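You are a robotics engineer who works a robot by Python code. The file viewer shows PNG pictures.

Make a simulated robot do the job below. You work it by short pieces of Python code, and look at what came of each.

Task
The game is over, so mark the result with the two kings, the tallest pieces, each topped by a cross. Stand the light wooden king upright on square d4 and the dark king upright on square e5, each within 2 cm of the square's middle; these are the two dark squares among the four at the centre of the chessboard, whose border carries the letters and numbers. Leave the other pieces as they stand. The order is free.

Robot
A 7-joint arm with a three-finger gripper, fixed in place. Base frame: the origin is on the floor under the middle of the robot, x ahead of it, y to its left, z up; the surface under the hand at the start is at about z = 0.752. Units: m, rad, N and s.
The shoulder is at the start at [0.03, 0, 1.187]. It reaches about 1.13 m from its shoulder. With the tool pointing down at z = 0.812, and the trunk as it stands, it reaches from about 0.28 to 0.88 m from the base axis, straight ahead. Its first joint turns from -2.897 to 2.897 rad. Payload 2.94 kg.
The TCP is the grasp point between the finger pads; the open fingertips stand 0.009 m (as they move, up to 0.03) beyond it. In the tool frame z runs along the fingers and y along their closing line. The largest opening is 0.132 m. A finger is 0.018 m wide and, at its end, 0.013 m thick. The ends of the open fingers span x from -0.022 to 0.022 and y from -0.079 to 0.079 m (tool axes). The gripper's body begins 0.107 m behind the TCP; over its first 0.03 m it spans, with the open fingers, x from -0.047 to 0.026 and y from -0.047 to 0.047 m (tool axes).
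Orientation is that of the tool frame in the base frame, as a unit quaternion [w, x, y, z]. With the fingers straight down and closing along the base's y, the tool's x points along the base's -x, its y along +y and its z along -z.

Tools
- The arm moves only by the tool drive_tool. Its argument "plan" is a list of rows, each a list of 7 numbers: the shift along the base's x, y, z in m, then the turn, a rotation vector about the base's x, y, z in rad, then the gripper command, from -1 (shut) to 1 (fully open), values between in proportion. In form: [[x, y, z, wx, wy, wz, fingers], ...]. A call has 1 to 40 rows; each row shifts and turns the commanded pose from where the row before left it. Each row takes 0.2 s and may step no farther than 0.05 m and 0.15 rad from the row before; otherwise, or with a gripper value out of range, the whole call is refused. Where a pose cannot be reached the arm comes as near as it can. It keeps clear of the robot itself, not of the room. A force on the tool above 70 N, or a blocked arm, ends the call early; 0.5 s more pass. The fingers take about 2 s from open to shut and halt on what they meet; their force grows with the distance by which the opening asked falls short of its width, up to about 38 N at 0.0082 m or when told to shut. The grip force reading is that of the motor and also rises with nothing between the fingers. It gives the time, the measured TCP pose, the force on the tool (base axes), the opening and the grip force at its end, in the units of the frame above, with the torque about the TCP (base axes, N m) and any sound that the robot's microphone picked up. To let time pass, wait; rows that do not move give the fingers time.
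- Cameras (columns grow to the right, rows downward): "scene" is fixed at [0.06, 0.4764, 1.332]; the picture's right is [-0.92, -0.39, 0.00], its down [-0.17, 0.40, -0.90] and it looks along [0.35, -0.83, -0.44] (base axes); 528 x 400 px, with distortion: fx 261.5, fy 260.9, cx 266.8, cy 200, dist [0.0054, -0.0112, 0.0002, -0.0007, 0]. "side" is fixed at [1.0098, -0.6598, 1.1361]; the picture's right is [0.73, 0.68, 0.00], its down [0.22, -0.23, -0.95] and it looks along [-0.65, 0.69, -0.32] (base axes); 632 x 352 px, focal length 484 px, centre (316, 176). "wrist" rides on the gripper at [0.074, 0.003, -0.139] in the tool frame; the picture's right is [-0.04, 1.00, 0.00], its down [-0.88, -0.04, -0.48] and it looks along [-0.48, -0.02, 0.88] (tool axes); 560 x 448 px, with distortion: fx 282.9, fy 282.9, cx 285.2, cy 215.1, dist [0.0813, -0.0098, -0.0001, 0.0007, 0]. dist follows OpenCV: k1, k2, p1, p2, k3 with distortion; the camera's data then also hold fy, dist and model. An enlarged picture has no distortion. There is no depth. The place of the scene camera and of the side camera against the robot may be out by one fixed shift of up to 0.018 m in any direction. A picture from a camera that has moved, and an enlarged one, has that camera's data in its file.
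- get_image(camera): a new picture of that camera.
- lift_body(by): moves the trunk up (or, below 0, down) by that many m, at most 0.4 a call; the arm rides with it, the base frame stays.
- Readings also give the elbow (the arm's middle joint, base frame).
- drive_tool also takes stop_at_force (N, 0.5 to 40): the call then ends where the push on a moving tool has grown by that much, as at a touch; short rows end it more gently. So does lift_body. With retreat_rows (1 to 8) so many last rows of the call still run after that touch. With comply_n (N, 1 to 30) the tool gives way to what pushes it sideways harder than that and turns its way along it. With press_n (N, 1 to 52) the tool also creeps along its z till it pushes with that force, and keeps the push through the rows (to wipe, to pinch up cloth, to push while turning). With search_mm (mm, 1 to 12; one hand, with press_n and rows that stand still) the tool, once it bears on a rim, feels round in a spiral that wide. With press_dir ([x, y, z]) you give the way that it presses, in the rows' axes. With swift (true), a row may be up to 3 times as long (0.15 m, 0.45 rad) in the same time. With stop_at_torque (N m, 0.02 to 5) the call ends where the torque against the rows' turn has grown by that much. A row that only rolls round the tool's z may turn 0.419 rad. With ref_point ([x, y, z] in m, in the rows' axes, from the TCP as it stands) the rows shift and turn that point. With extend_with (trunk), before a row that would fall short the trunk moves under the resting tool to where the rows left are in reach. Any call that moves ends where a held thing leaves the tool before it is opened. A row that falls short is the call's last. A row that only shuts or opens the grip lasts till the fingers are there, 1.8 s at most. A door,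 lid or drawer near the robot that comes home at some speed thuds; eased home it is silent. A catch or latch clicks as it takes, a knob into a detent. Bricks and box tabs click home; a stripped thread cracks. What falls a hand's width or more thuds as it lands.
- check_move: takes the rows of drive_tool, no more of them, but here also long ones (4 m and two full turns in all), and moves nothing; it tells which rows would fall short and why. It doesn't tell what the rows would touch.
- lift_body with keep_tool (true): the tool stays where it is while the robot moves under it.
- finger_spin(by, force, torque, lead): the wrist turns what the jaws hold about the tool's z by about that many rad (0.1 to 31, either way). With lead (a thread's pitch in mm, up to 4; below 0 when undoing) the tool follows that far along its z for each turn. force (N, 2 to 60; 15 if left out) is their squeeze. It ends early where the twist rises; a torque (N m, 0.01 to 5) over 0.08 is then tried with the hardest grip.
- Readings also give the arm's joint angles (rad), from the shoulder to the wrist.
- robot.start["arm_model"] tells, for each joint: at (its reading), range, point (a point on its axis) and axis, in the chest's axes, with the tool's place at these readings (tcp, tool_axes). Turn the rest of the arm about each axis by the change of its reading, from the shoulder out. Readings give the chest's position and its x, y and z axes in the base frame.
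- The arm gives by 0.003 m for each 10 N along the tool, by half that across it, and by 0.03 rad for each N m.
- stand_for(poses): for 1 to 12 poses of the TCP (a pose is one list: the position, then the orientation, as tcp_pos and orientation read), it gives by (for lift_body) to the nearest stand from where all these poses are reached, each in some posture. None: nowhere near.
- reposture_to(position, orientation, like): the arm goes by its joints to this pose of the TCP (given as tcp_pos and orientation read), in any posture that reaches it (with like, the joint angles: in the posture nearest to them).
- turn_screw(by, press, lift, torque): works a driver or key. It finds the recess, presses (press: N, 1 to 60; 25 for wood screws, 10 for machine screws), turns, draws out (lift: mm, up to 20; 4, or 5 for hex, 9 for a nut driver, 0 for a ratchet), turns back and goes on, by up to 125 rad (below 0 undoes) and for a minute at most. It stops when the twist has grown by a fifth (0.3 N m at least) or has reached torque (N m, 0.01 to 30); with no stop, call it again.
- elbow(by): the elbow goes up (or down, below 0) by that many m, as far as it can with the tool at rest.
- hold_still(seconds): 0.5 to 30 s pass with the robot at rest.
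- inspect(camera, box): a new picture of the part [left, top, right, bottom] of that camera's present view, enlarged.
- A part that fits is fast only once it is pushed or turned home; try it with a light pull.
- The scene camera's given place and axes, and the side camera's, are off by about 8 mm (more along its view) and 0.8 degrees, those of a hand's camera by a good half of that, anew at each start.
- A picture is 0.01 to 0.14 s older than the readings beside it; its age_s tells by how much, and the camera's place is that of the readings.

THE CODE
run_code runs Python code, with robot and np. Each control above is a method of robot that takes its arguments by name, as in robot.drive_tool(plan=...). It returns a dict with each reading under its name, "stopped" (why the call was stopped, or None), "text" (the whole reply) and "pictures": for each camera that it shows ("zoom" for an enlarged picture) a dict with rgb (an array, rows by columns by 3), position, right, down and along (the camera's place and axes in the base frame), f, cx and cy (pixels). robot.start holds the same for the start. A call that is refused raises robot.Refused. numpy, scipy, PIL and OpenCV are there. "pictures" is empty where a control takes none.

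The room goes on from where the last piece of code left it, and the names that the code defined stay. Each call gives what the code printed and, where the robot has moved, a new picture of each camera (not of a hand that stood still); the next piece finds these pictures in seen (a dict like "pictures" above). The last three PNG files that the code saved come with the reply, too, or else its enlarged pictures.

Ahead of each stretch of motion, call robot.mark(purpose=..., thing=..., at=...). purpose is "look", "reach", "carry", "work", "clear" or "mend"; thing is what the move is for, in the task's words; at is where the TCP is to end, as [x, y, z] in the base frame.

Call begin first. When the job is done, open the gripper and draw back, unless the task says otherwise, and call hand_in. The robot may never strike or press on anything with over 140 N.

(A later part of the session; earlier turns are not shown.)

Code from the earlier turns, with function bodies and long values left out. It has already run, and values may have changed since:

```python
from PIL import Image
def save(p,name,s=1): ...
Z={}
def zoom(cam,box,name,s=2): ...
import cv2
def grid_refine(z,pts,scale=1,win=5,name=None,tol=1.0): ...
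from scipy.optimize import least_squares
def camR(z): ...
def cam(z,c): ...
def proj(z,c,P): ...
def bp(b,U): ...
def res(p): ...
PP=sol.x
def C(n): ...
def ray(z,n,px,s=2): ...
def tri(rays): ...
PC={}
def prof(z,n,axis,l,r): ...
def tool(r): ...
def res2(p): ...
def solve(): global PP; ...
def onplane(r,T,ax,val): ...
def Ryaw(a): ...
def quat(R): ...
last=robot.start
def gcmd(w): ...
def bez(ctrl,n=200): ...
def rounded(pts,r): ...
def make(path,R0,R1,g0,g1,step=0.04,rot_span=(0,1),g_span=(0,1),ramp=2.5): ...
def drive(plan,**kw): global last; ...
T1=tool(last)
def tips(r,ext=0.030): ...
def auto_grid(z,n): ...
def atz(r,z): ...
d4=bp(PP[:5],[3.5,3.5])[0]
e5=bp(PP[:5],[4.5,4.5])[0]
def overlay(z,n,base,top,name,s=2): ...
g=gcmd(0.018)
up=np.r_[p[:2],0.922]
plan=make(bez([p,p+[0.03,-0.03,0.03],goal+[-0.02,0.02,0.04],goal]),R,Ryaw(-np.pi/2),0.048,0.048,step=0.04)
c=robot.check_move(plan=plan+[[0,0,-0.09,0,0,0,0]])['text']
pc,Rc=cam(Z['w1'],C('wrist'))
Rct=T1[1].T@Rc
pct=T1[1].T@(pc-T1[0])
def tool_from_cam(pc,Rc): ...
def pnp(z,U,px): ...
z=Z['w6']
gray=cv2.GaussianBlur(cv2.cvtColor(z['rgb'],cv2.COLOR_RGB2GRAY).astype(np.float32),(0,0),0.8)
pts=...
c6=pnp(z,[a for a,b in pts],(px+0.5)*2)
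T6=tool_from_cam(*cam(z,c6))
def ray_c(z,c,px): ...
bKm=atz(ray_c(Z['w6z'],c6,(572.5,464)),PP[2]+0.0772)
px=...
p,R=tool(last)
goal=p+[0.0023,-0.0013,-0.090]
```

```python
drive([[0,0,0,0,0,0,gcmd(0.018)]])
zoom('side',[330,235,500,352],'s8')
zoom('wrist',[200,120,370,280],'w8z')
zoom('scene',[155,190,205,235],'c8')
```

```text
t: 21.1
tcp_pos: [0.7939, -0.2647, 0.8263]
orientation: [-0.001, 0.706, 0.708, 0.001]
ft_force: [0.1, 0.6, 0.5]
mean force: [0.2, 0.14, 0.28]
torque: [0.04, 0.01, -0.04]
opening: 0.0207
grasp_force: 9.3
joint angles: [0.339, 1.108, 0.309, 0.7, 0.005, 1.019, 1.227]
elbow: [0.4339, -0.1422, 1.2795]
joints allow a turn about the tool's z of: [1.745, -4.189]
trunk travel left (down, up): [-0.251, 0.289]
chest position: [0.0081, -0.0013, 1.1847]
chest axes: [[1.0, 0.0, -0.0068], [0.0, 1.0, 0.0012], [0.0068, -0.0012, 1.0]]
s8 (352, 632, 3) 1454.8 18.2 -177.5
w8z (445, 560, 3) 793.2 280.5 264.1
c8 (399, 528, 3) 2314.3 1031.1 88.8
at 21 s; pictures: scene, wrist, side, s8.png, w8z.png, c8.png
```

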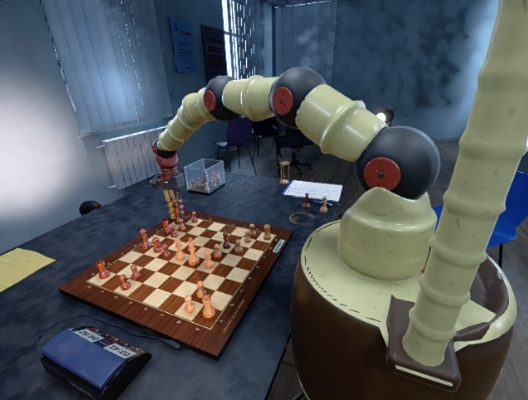

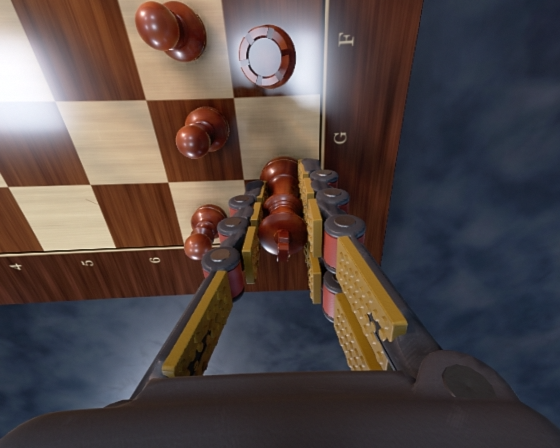

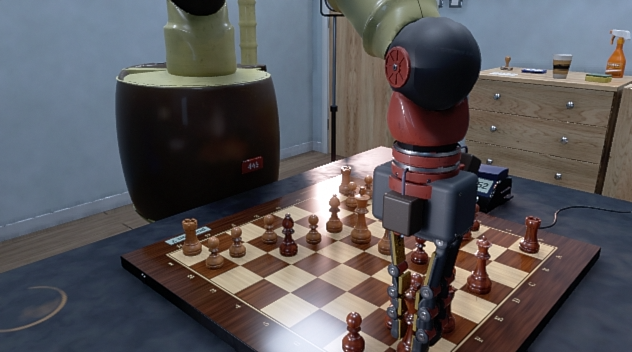

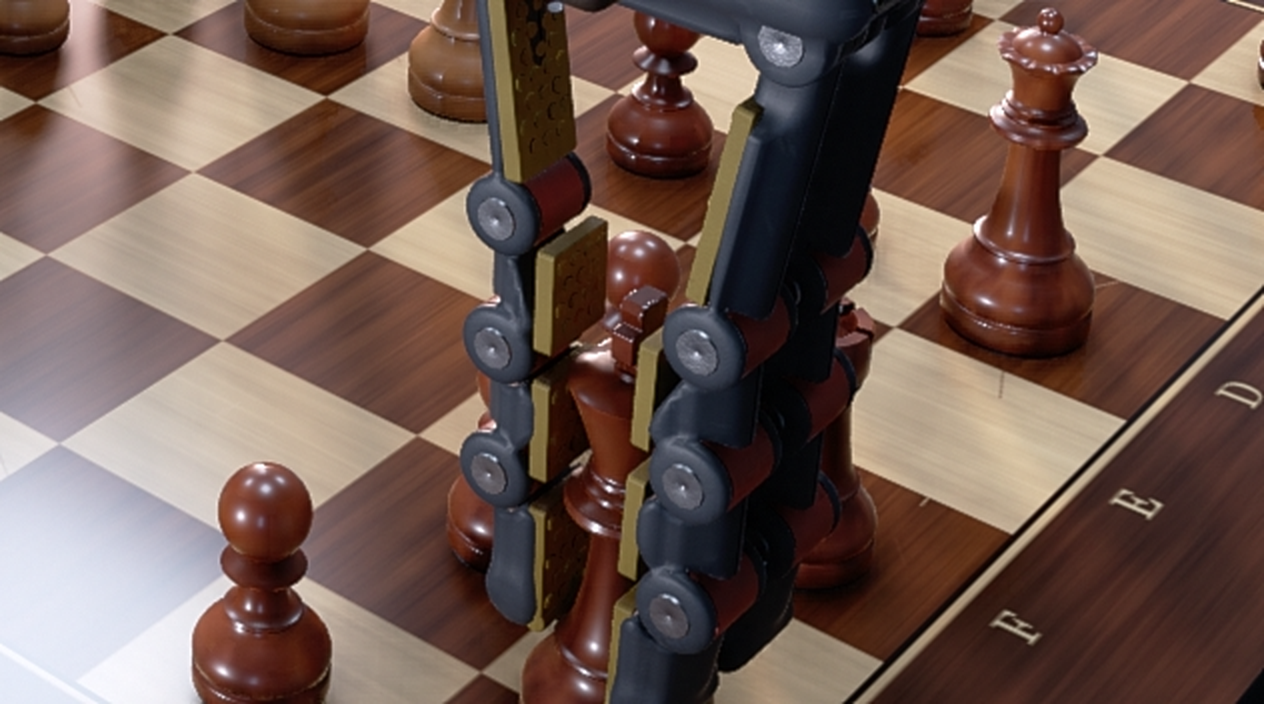

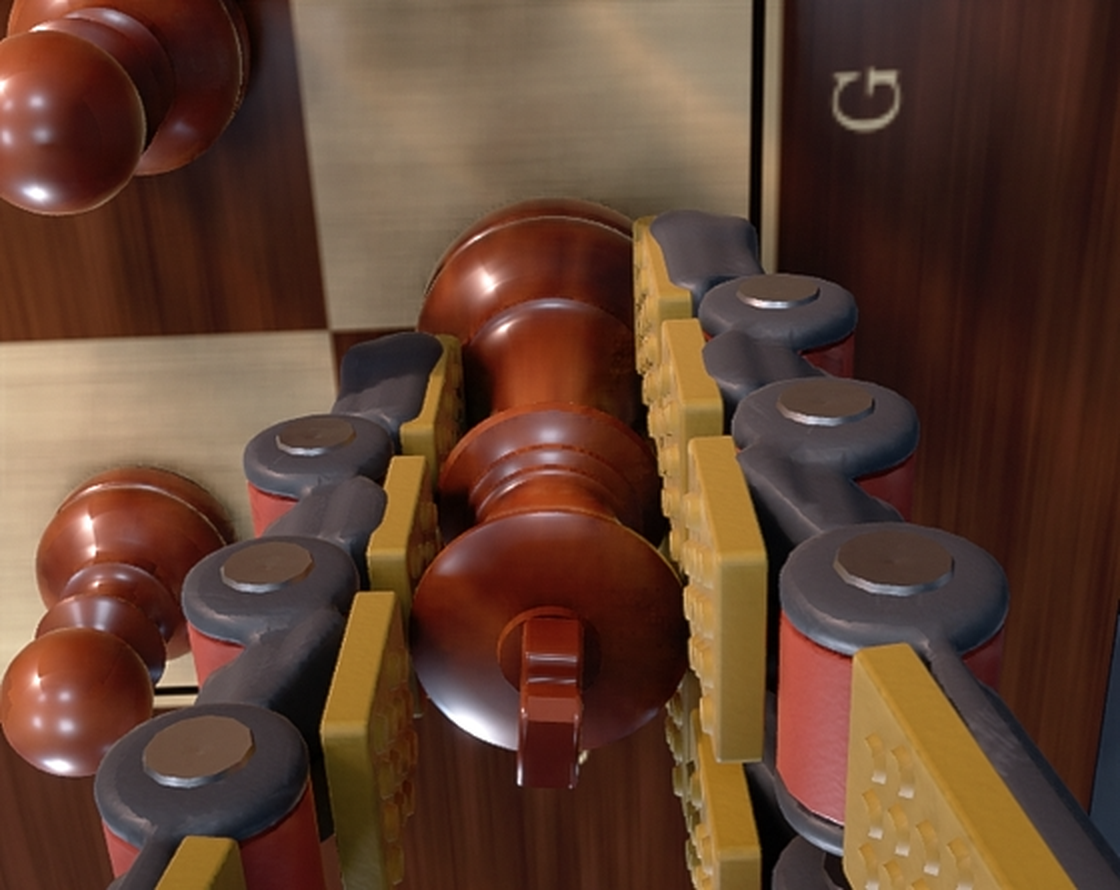

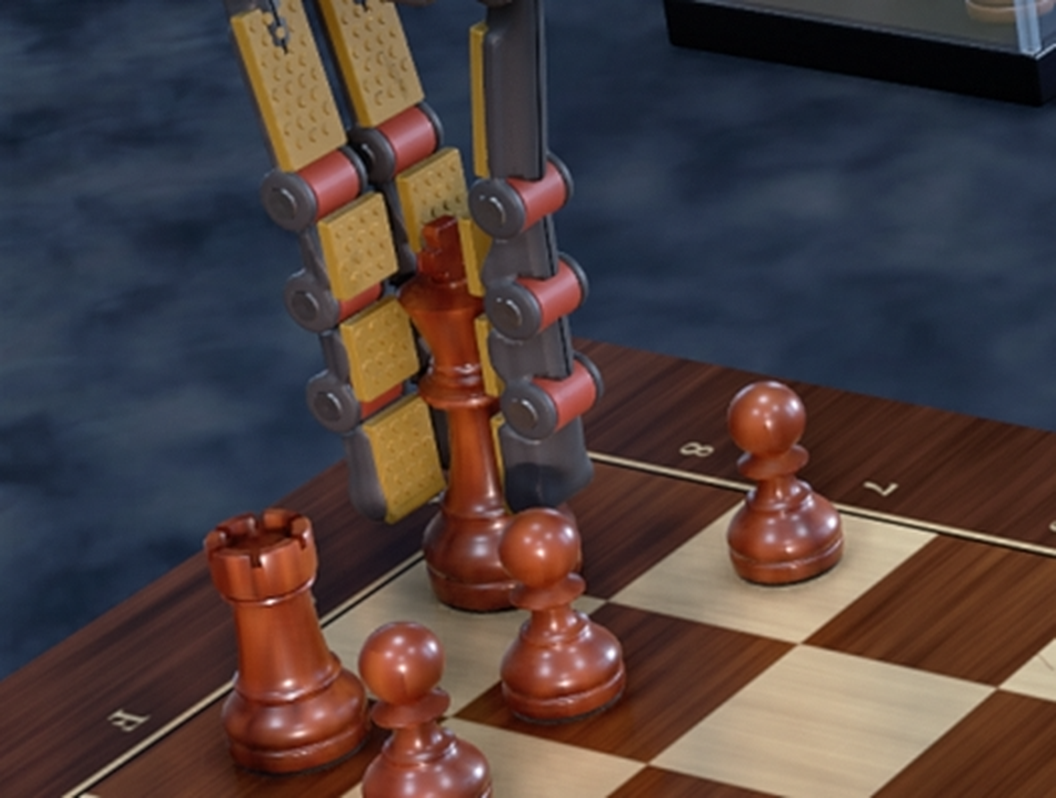

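```python
p,R=tool(last); zgb=p[2]
goal=np.r_[e5[:2]+[0,-0.001],zgb+0.012]
robot.mark(purpose='carry',thing='dark king',at=[float(goal[0]),float(goal[1]),float(zgb)])
plan=make(rounded([p,[p[0],p[1],zgb+0.085],[goal[0],goal[1],zgb+0.08],goal],[0.04,0.055]),R,R,0.018,0.018,step=0.032,ramp=3)
c=robot.check_move(plan=plan)['text']; print(len(plan),c)
if 'every row' in c: drive(plan)
zoom('side',[300,175,430,280],'s9')
zoom('wrist',[200,120,370,280],'w9z')
zoom('scene',[150,205,220,275],'c9')
b=e5+[0,0,0.012]
overlay(Z['s9'],'side',b,b+[0,0,0.0945],'s9.png');overlay(Z['c9'],'scene',b,b+[0,0,0.0945],'c9.png')
```

```text
14 every row is in reach
t: 25.0
tcp_pos: [0.6271, -0.1299, 0.8376]
orientation: [-0.001, 0.706, 0.708, 0.001]
ft_force: [0.4, 0.6, -0.8]
torque: [-0.01, -0.04, 0.0]
opening: 0.0207
grasp_force: 8.3
joint angles: [0.216, 0.527, 0.661, 1.342, 0.007, 0.606, 1.346]
elbow: [0.3582, -0.0711, 1.4222]
joints allow a turn about the tool's z of: [1.571, -4.363]
trunk travel left (down, up): [-0.251, 0.289]
chest position: [0.0064, 0.0008, 1.1864]
chest axes: [[1.0, 0.0, -0.0055], [0.0, 1.0, 0.0002], [0.0055, -0.0002, 1.0]]
s9 (352, 632, 3) 1621.1 151.7 3.4
w9z (445, 560, 3) 793.2 280.5 264.1
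c9 (399, 528, 3) 1488.9 729.1 -28.5
at 25 s; pictures: scene, wrist, side, w9z.png, s9.png, c9.png
```

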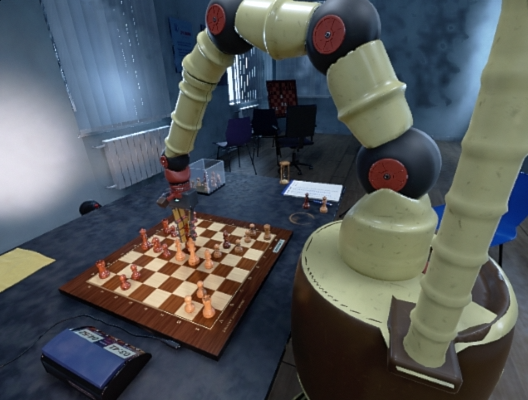

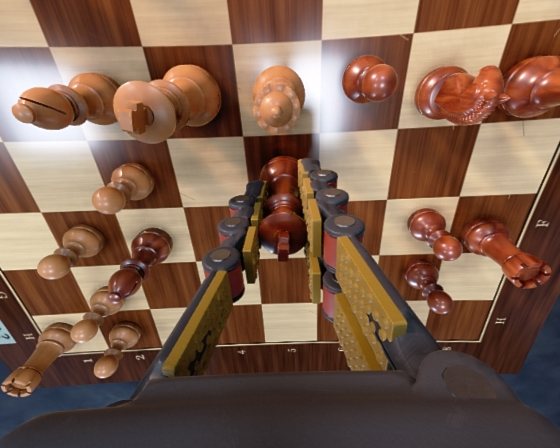

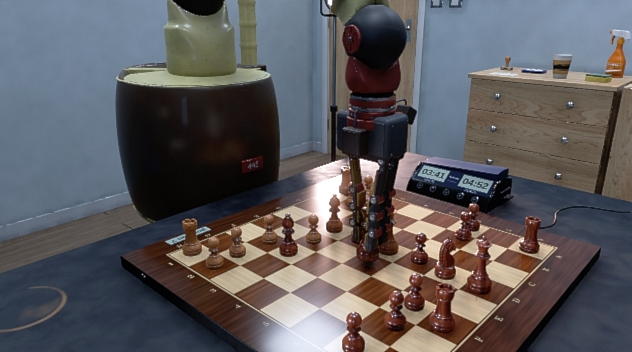

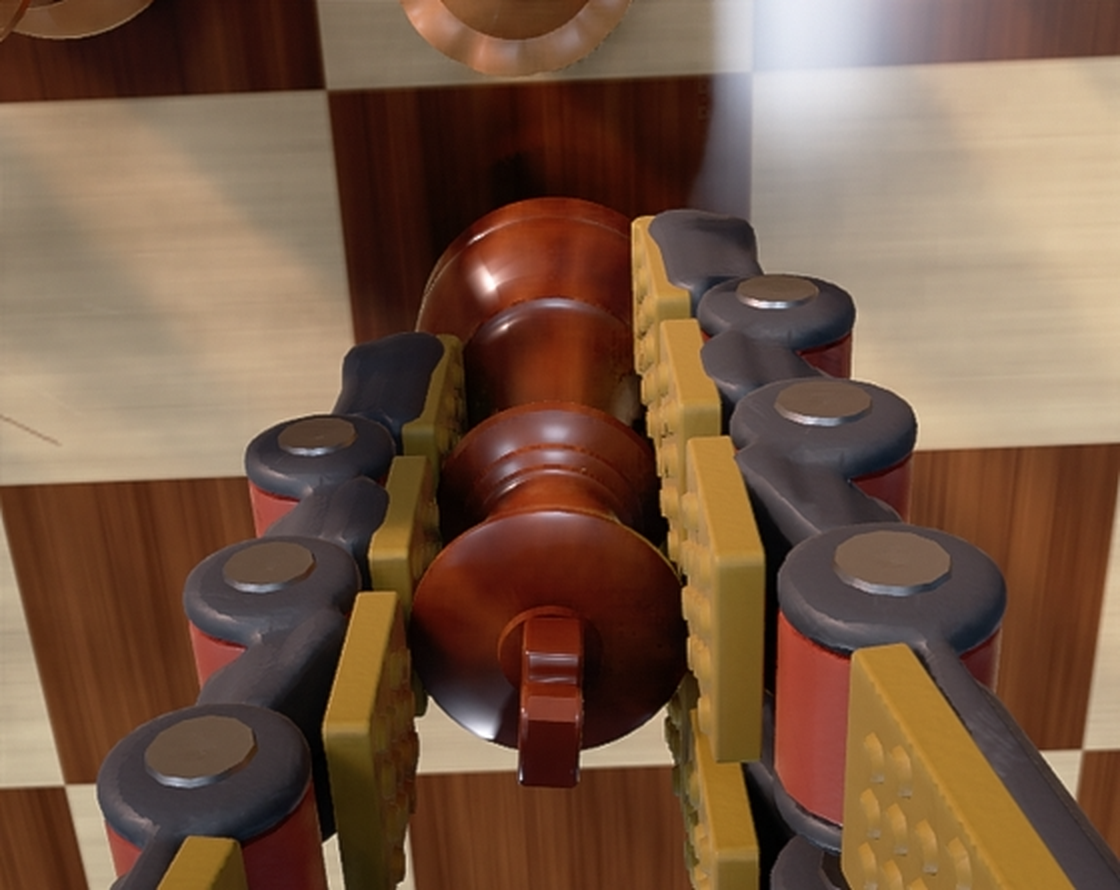

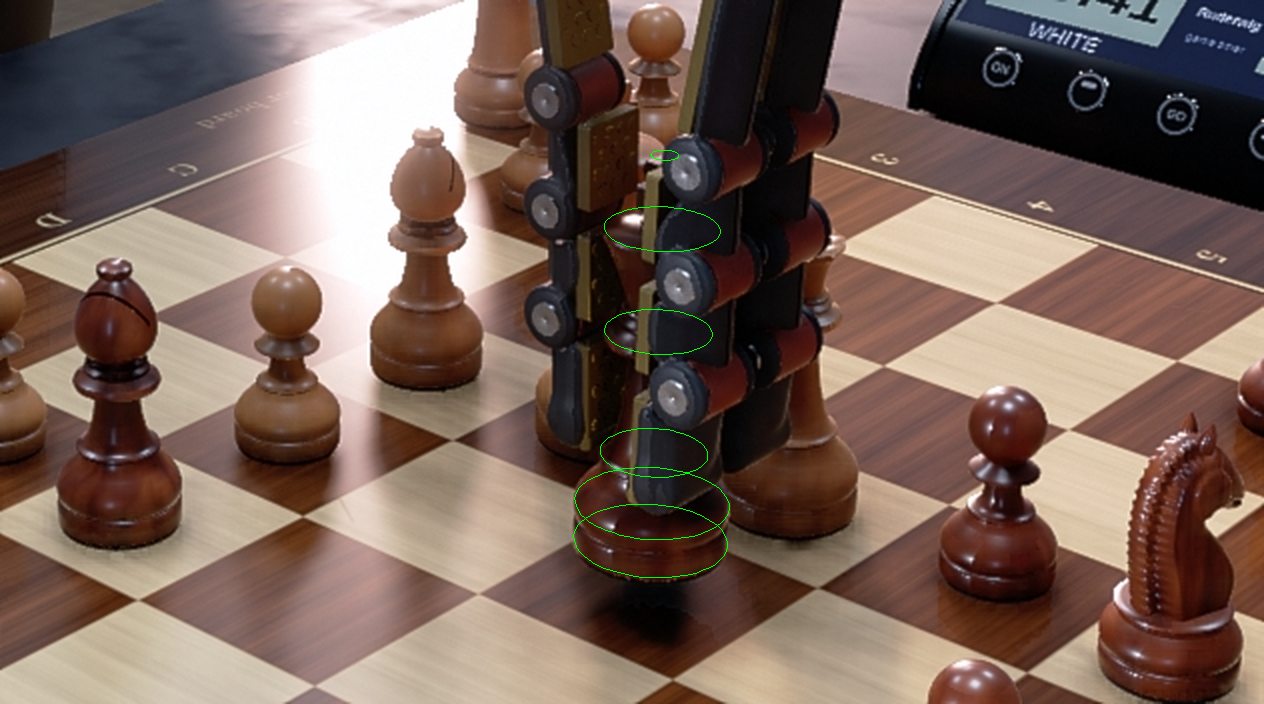

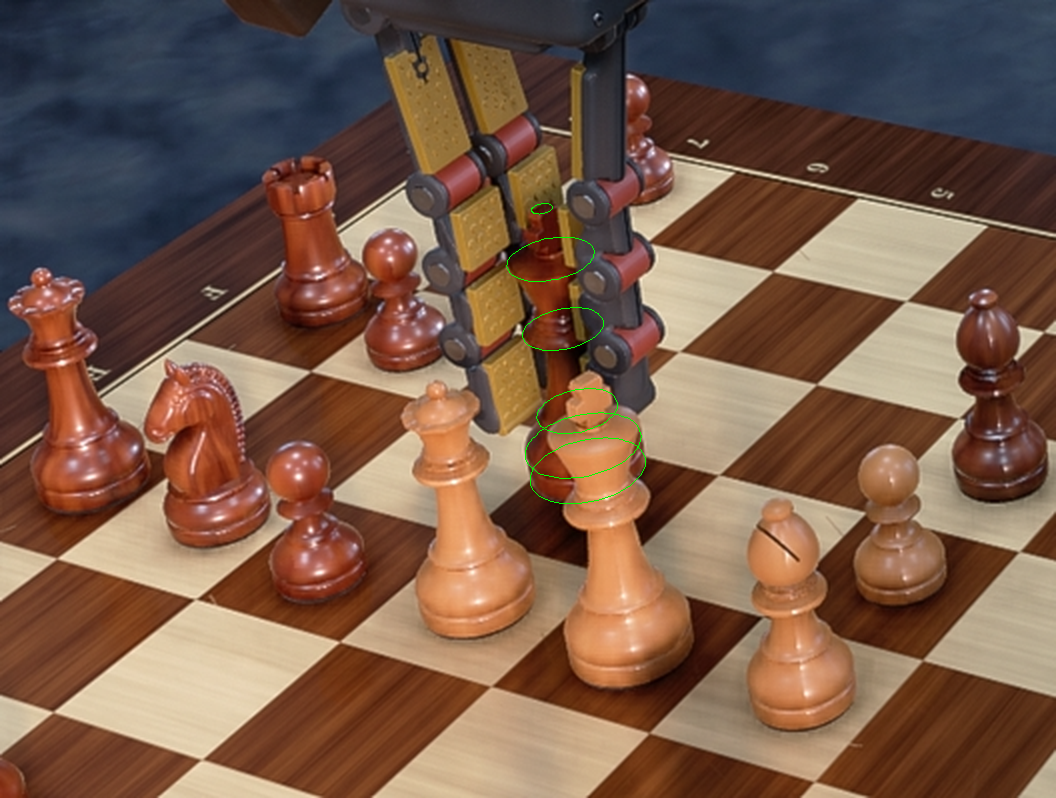

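```python
drive([[0,0.0005,-0.007,0,0,0,g],[0,0,-0.003,0,0,0,g],[0,0,-0.0015,0,0,0,g],[0,0,-0.0012,0,0,0,g]],stop_at_force=3)
zoom('side',[300,175,430,280],'s10')
overlay(Z['s10'],'side',e5,e5+[0,0,0.0945],'s10o.png')
```

```text
t: 26.6
tcp_pos: [0.6271, -0.1288, 0.8271]
orientation: [-0.001, 0.706, 0.708, 0.001]
ft_force: [-0.5, -0.6, -0.3]
torque: [0.0, 0.0, 0.0]
opening: 0.0207
grasp_force: 9.5
joint angles: [0.216, 0.545, 0.668, 1.335, 0.007, 0.59, 1.346]
elbow: [0.3625, -0.0728, 1.4178]
joints allow a turn about the tool's z of: [1.571, -4.363]
trunk travel left (down, up): [-0.251, 0.289]
chest position: [0.0064, 0.0008, 1.1864]
chest axes: [[1.0, 0.0, -0.0055], [0.0, 1.0, 0.0002], [0.0055, -0.0002, 1.0]]
stopped in row 4: the force on the tool changed by as much as was asked; the commanded pose now lies on the row's line, as far along as the tool got
s10 (352, 632, 3) 1621.1 151.7 3.4
at 27 s; pictures: scene, wrist, side, s10.png, s10o.png
```

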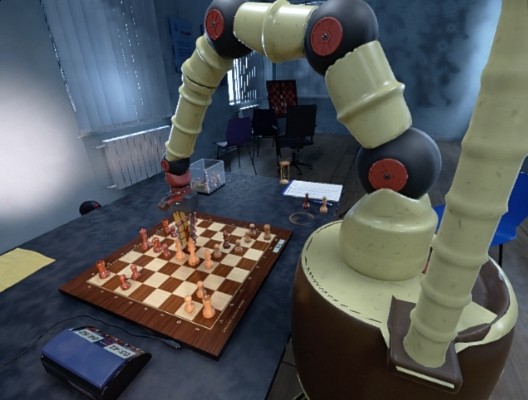

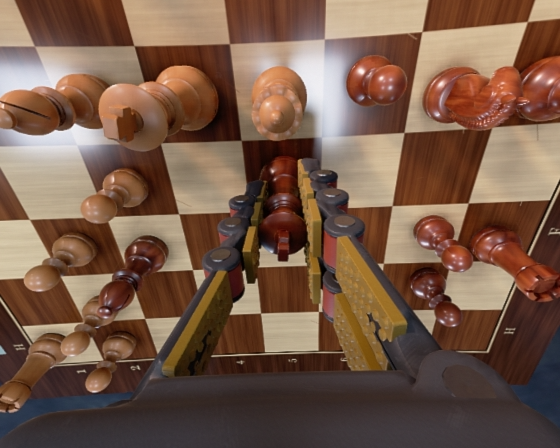

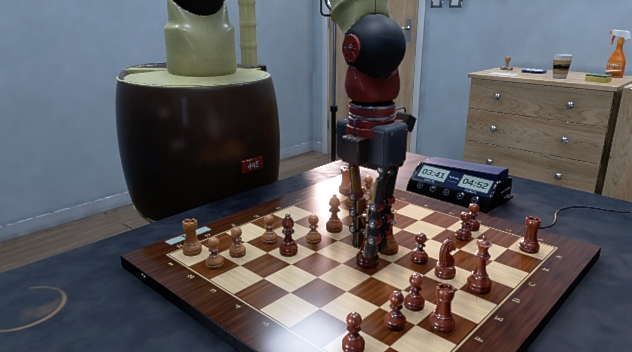

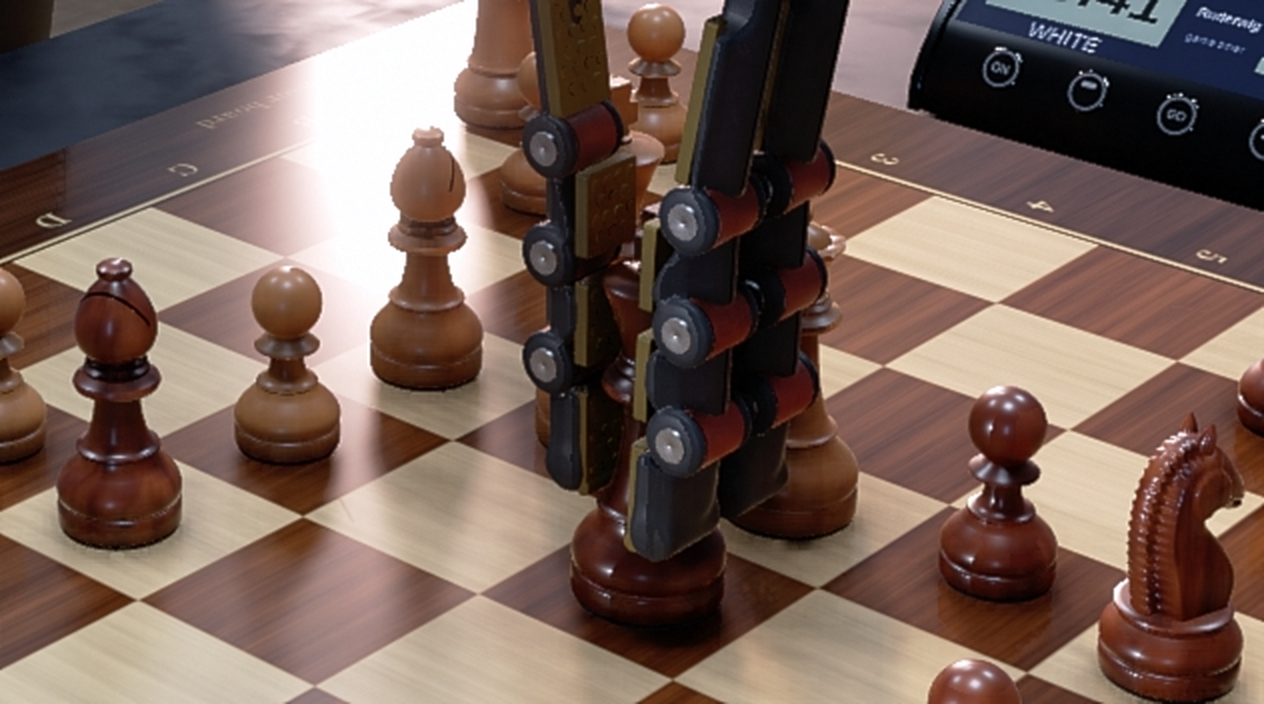

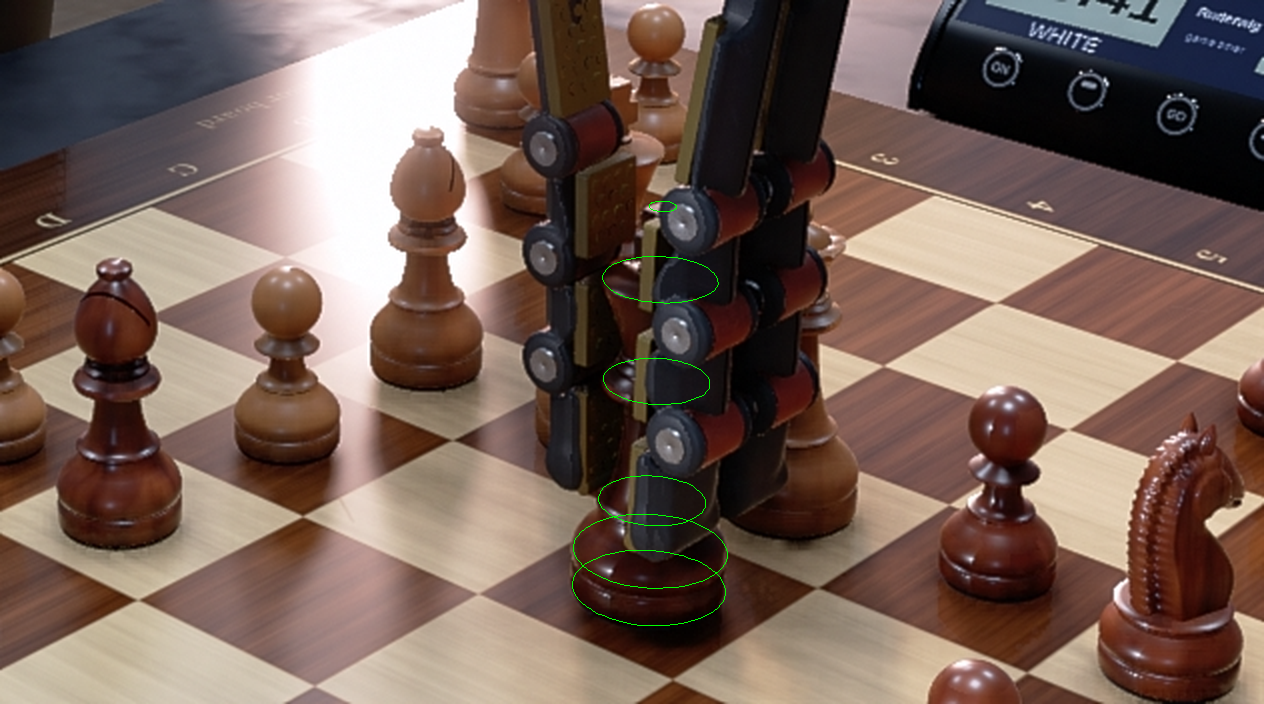

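```python
p,R=tool(last); up=np.r_[p[:2],1.03]
robot.mark(purpose='clear',thing='dark king',at=list(map(float,up)))
drive([[0,0,0,0,0,0,gcmd(0.048)]]+make(np.array([p,up]),R,R,0.048,0.132,step=0.035,g_span=(0.45,1)))
S0,C0=Z['s_all'],Z['c_all']
a=zoom('side',[130,130,570,352],'s_end'); b=zoom('scene',[85,200,290,335],'c_end')
da=np.abs(a['rgb'].astype(int)-S0['rgb']).max(2); db=np.abs(b['rgb'].astype(int)-C0['rgb']).max(2)
D=np.zeros((400,632+528),np.uint8); D[:352,:632]=np.clip(da*3,0,255); D[:399,632:]=np.clip(db*3,0,255)
Image.fromarray(D).save('diff.png')
```

```text
t: 29.7
tcp_pos: [0.6286, -0.1291, 1.0302]
orientation: [0.002, 0.706, 0.708, 0.001]
ft_force: [0.1, 0.4, 0.4]
torque: [-0.02, -0.01, -0.02]
opening: 0.1315
grasp_force: 0.1
joint angles: [0.215, 0.284, 0.534, 1.419, 0.0, 0.895, 1.353]
elbow: [0.2797, -0.0527, 1.5237]
joints allow a turn about the tool's z of: [1.571, -4.363]
trunk travel left (down, up): [-0.251, 0.289]
chest position: [0.0068, 0.0003, 1.1858]
chest axes: [[1.0, 0.0, -0.005], [0.0, 1.0, 0.0], [0.005, 0.0, 1.0]]
s_end (352, 632, 3) 694.6 267.2 99.2
c_end (399, 528, 3) 673.2 468.0 25.3
at 30 s; pictures: scene, wrist, side, s_end.png, c_end.png, diff.png
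```

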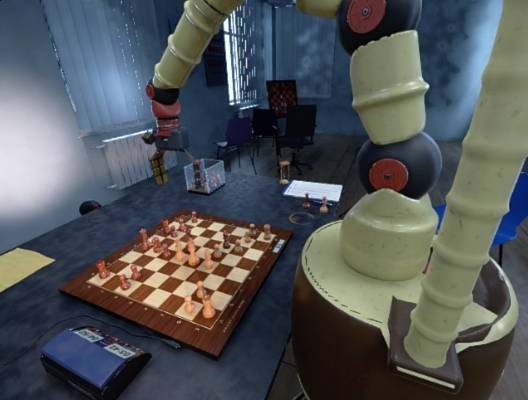

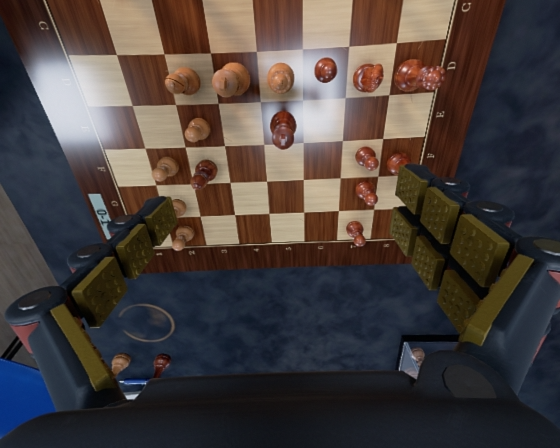

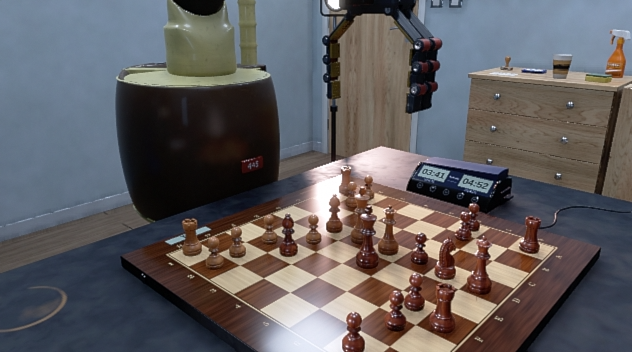

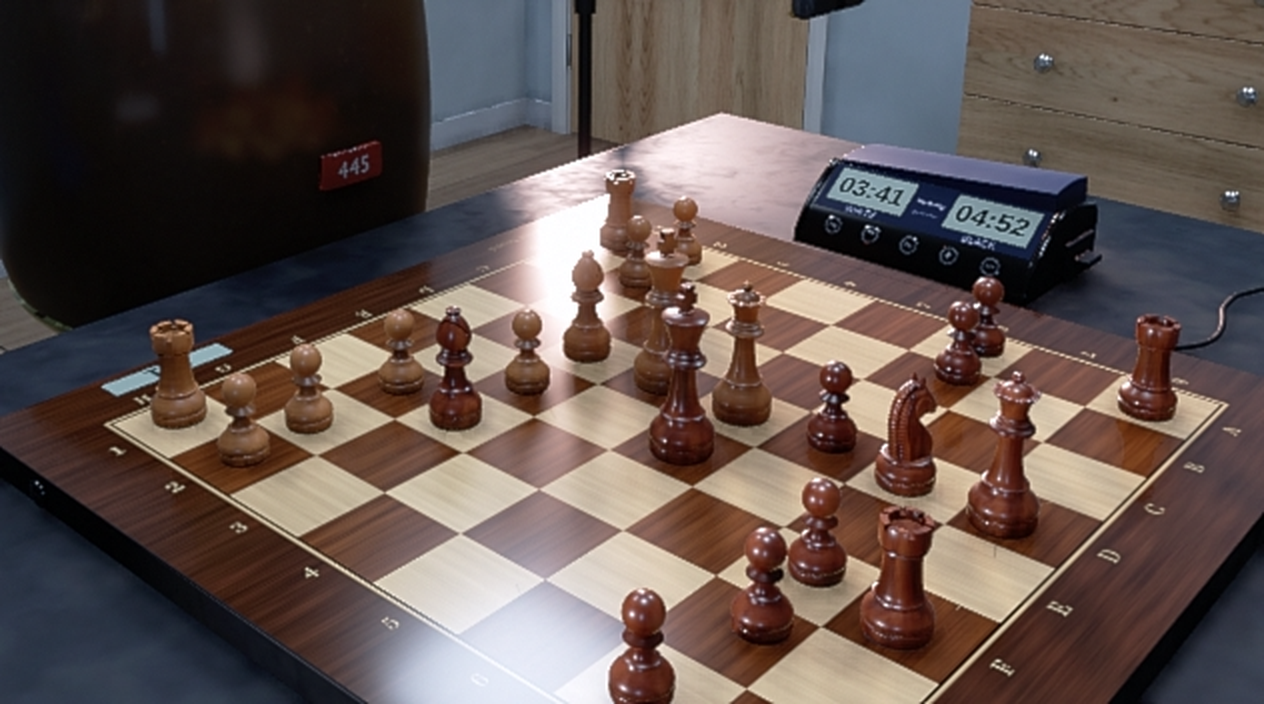

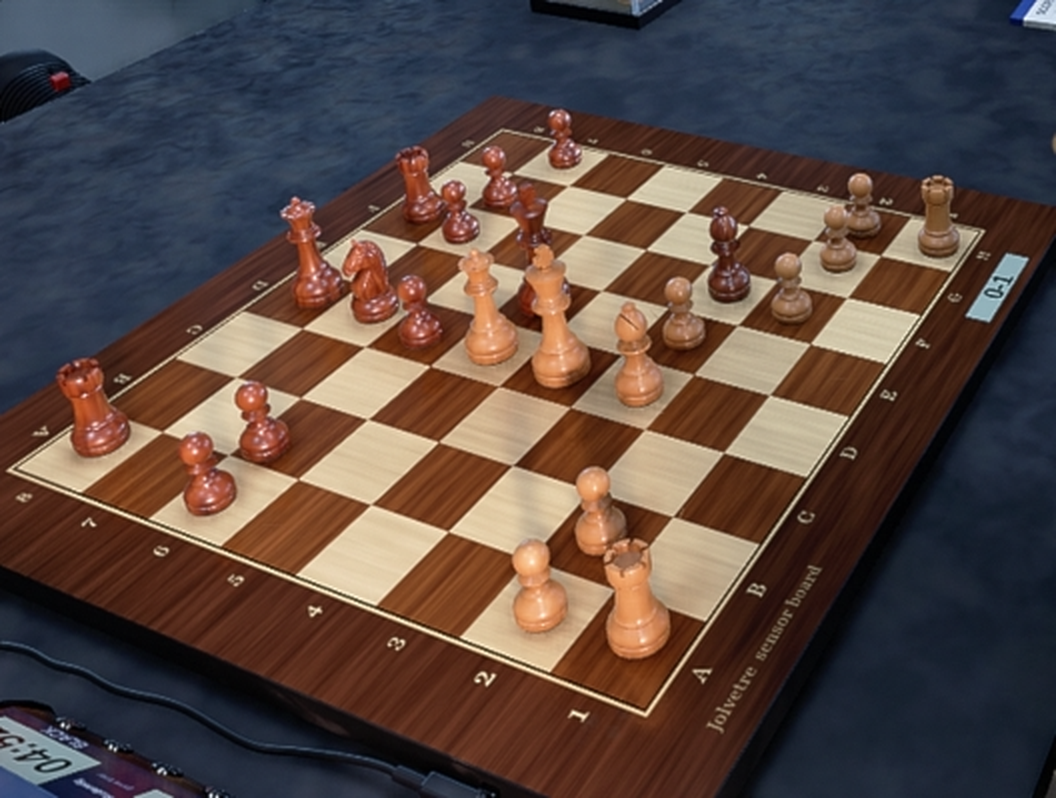

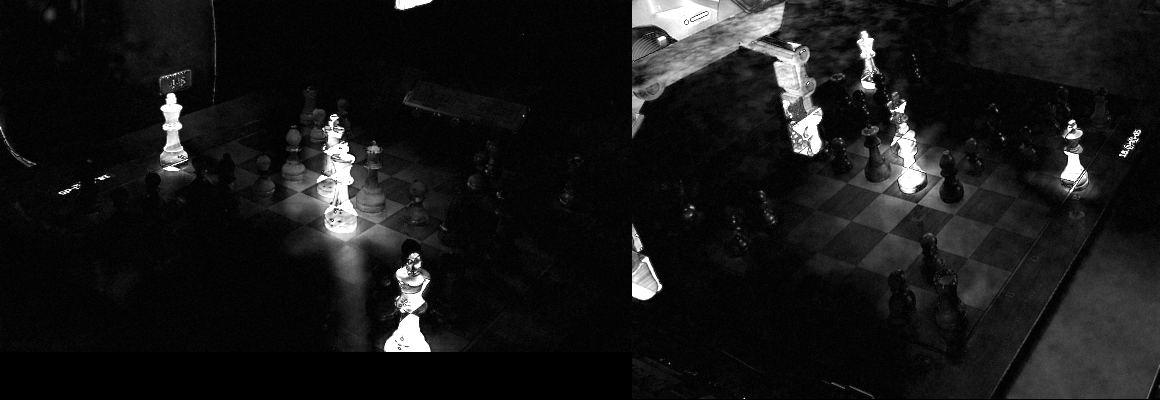

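```python
for nm,pa,pb,t in [('light',(666,229),(541,247),d4),('dark',(687,285),(526,183),e5)]:
    X,e=tri([ray(Z['s_end'],'side',pa),ray(Z['c_end'],'scene',pb)]); print(nm,X-t,e)
```

```text
light [-0.0021  0.0005  0.0951] 0.0006659398311031247
dark [ 0.0012 -0.0031  0.0952] 0.00012143897391065953
at 30 s; pictures: none, as the robot has not moved
```

Request:
hand_in()

```text
Handed in.
```

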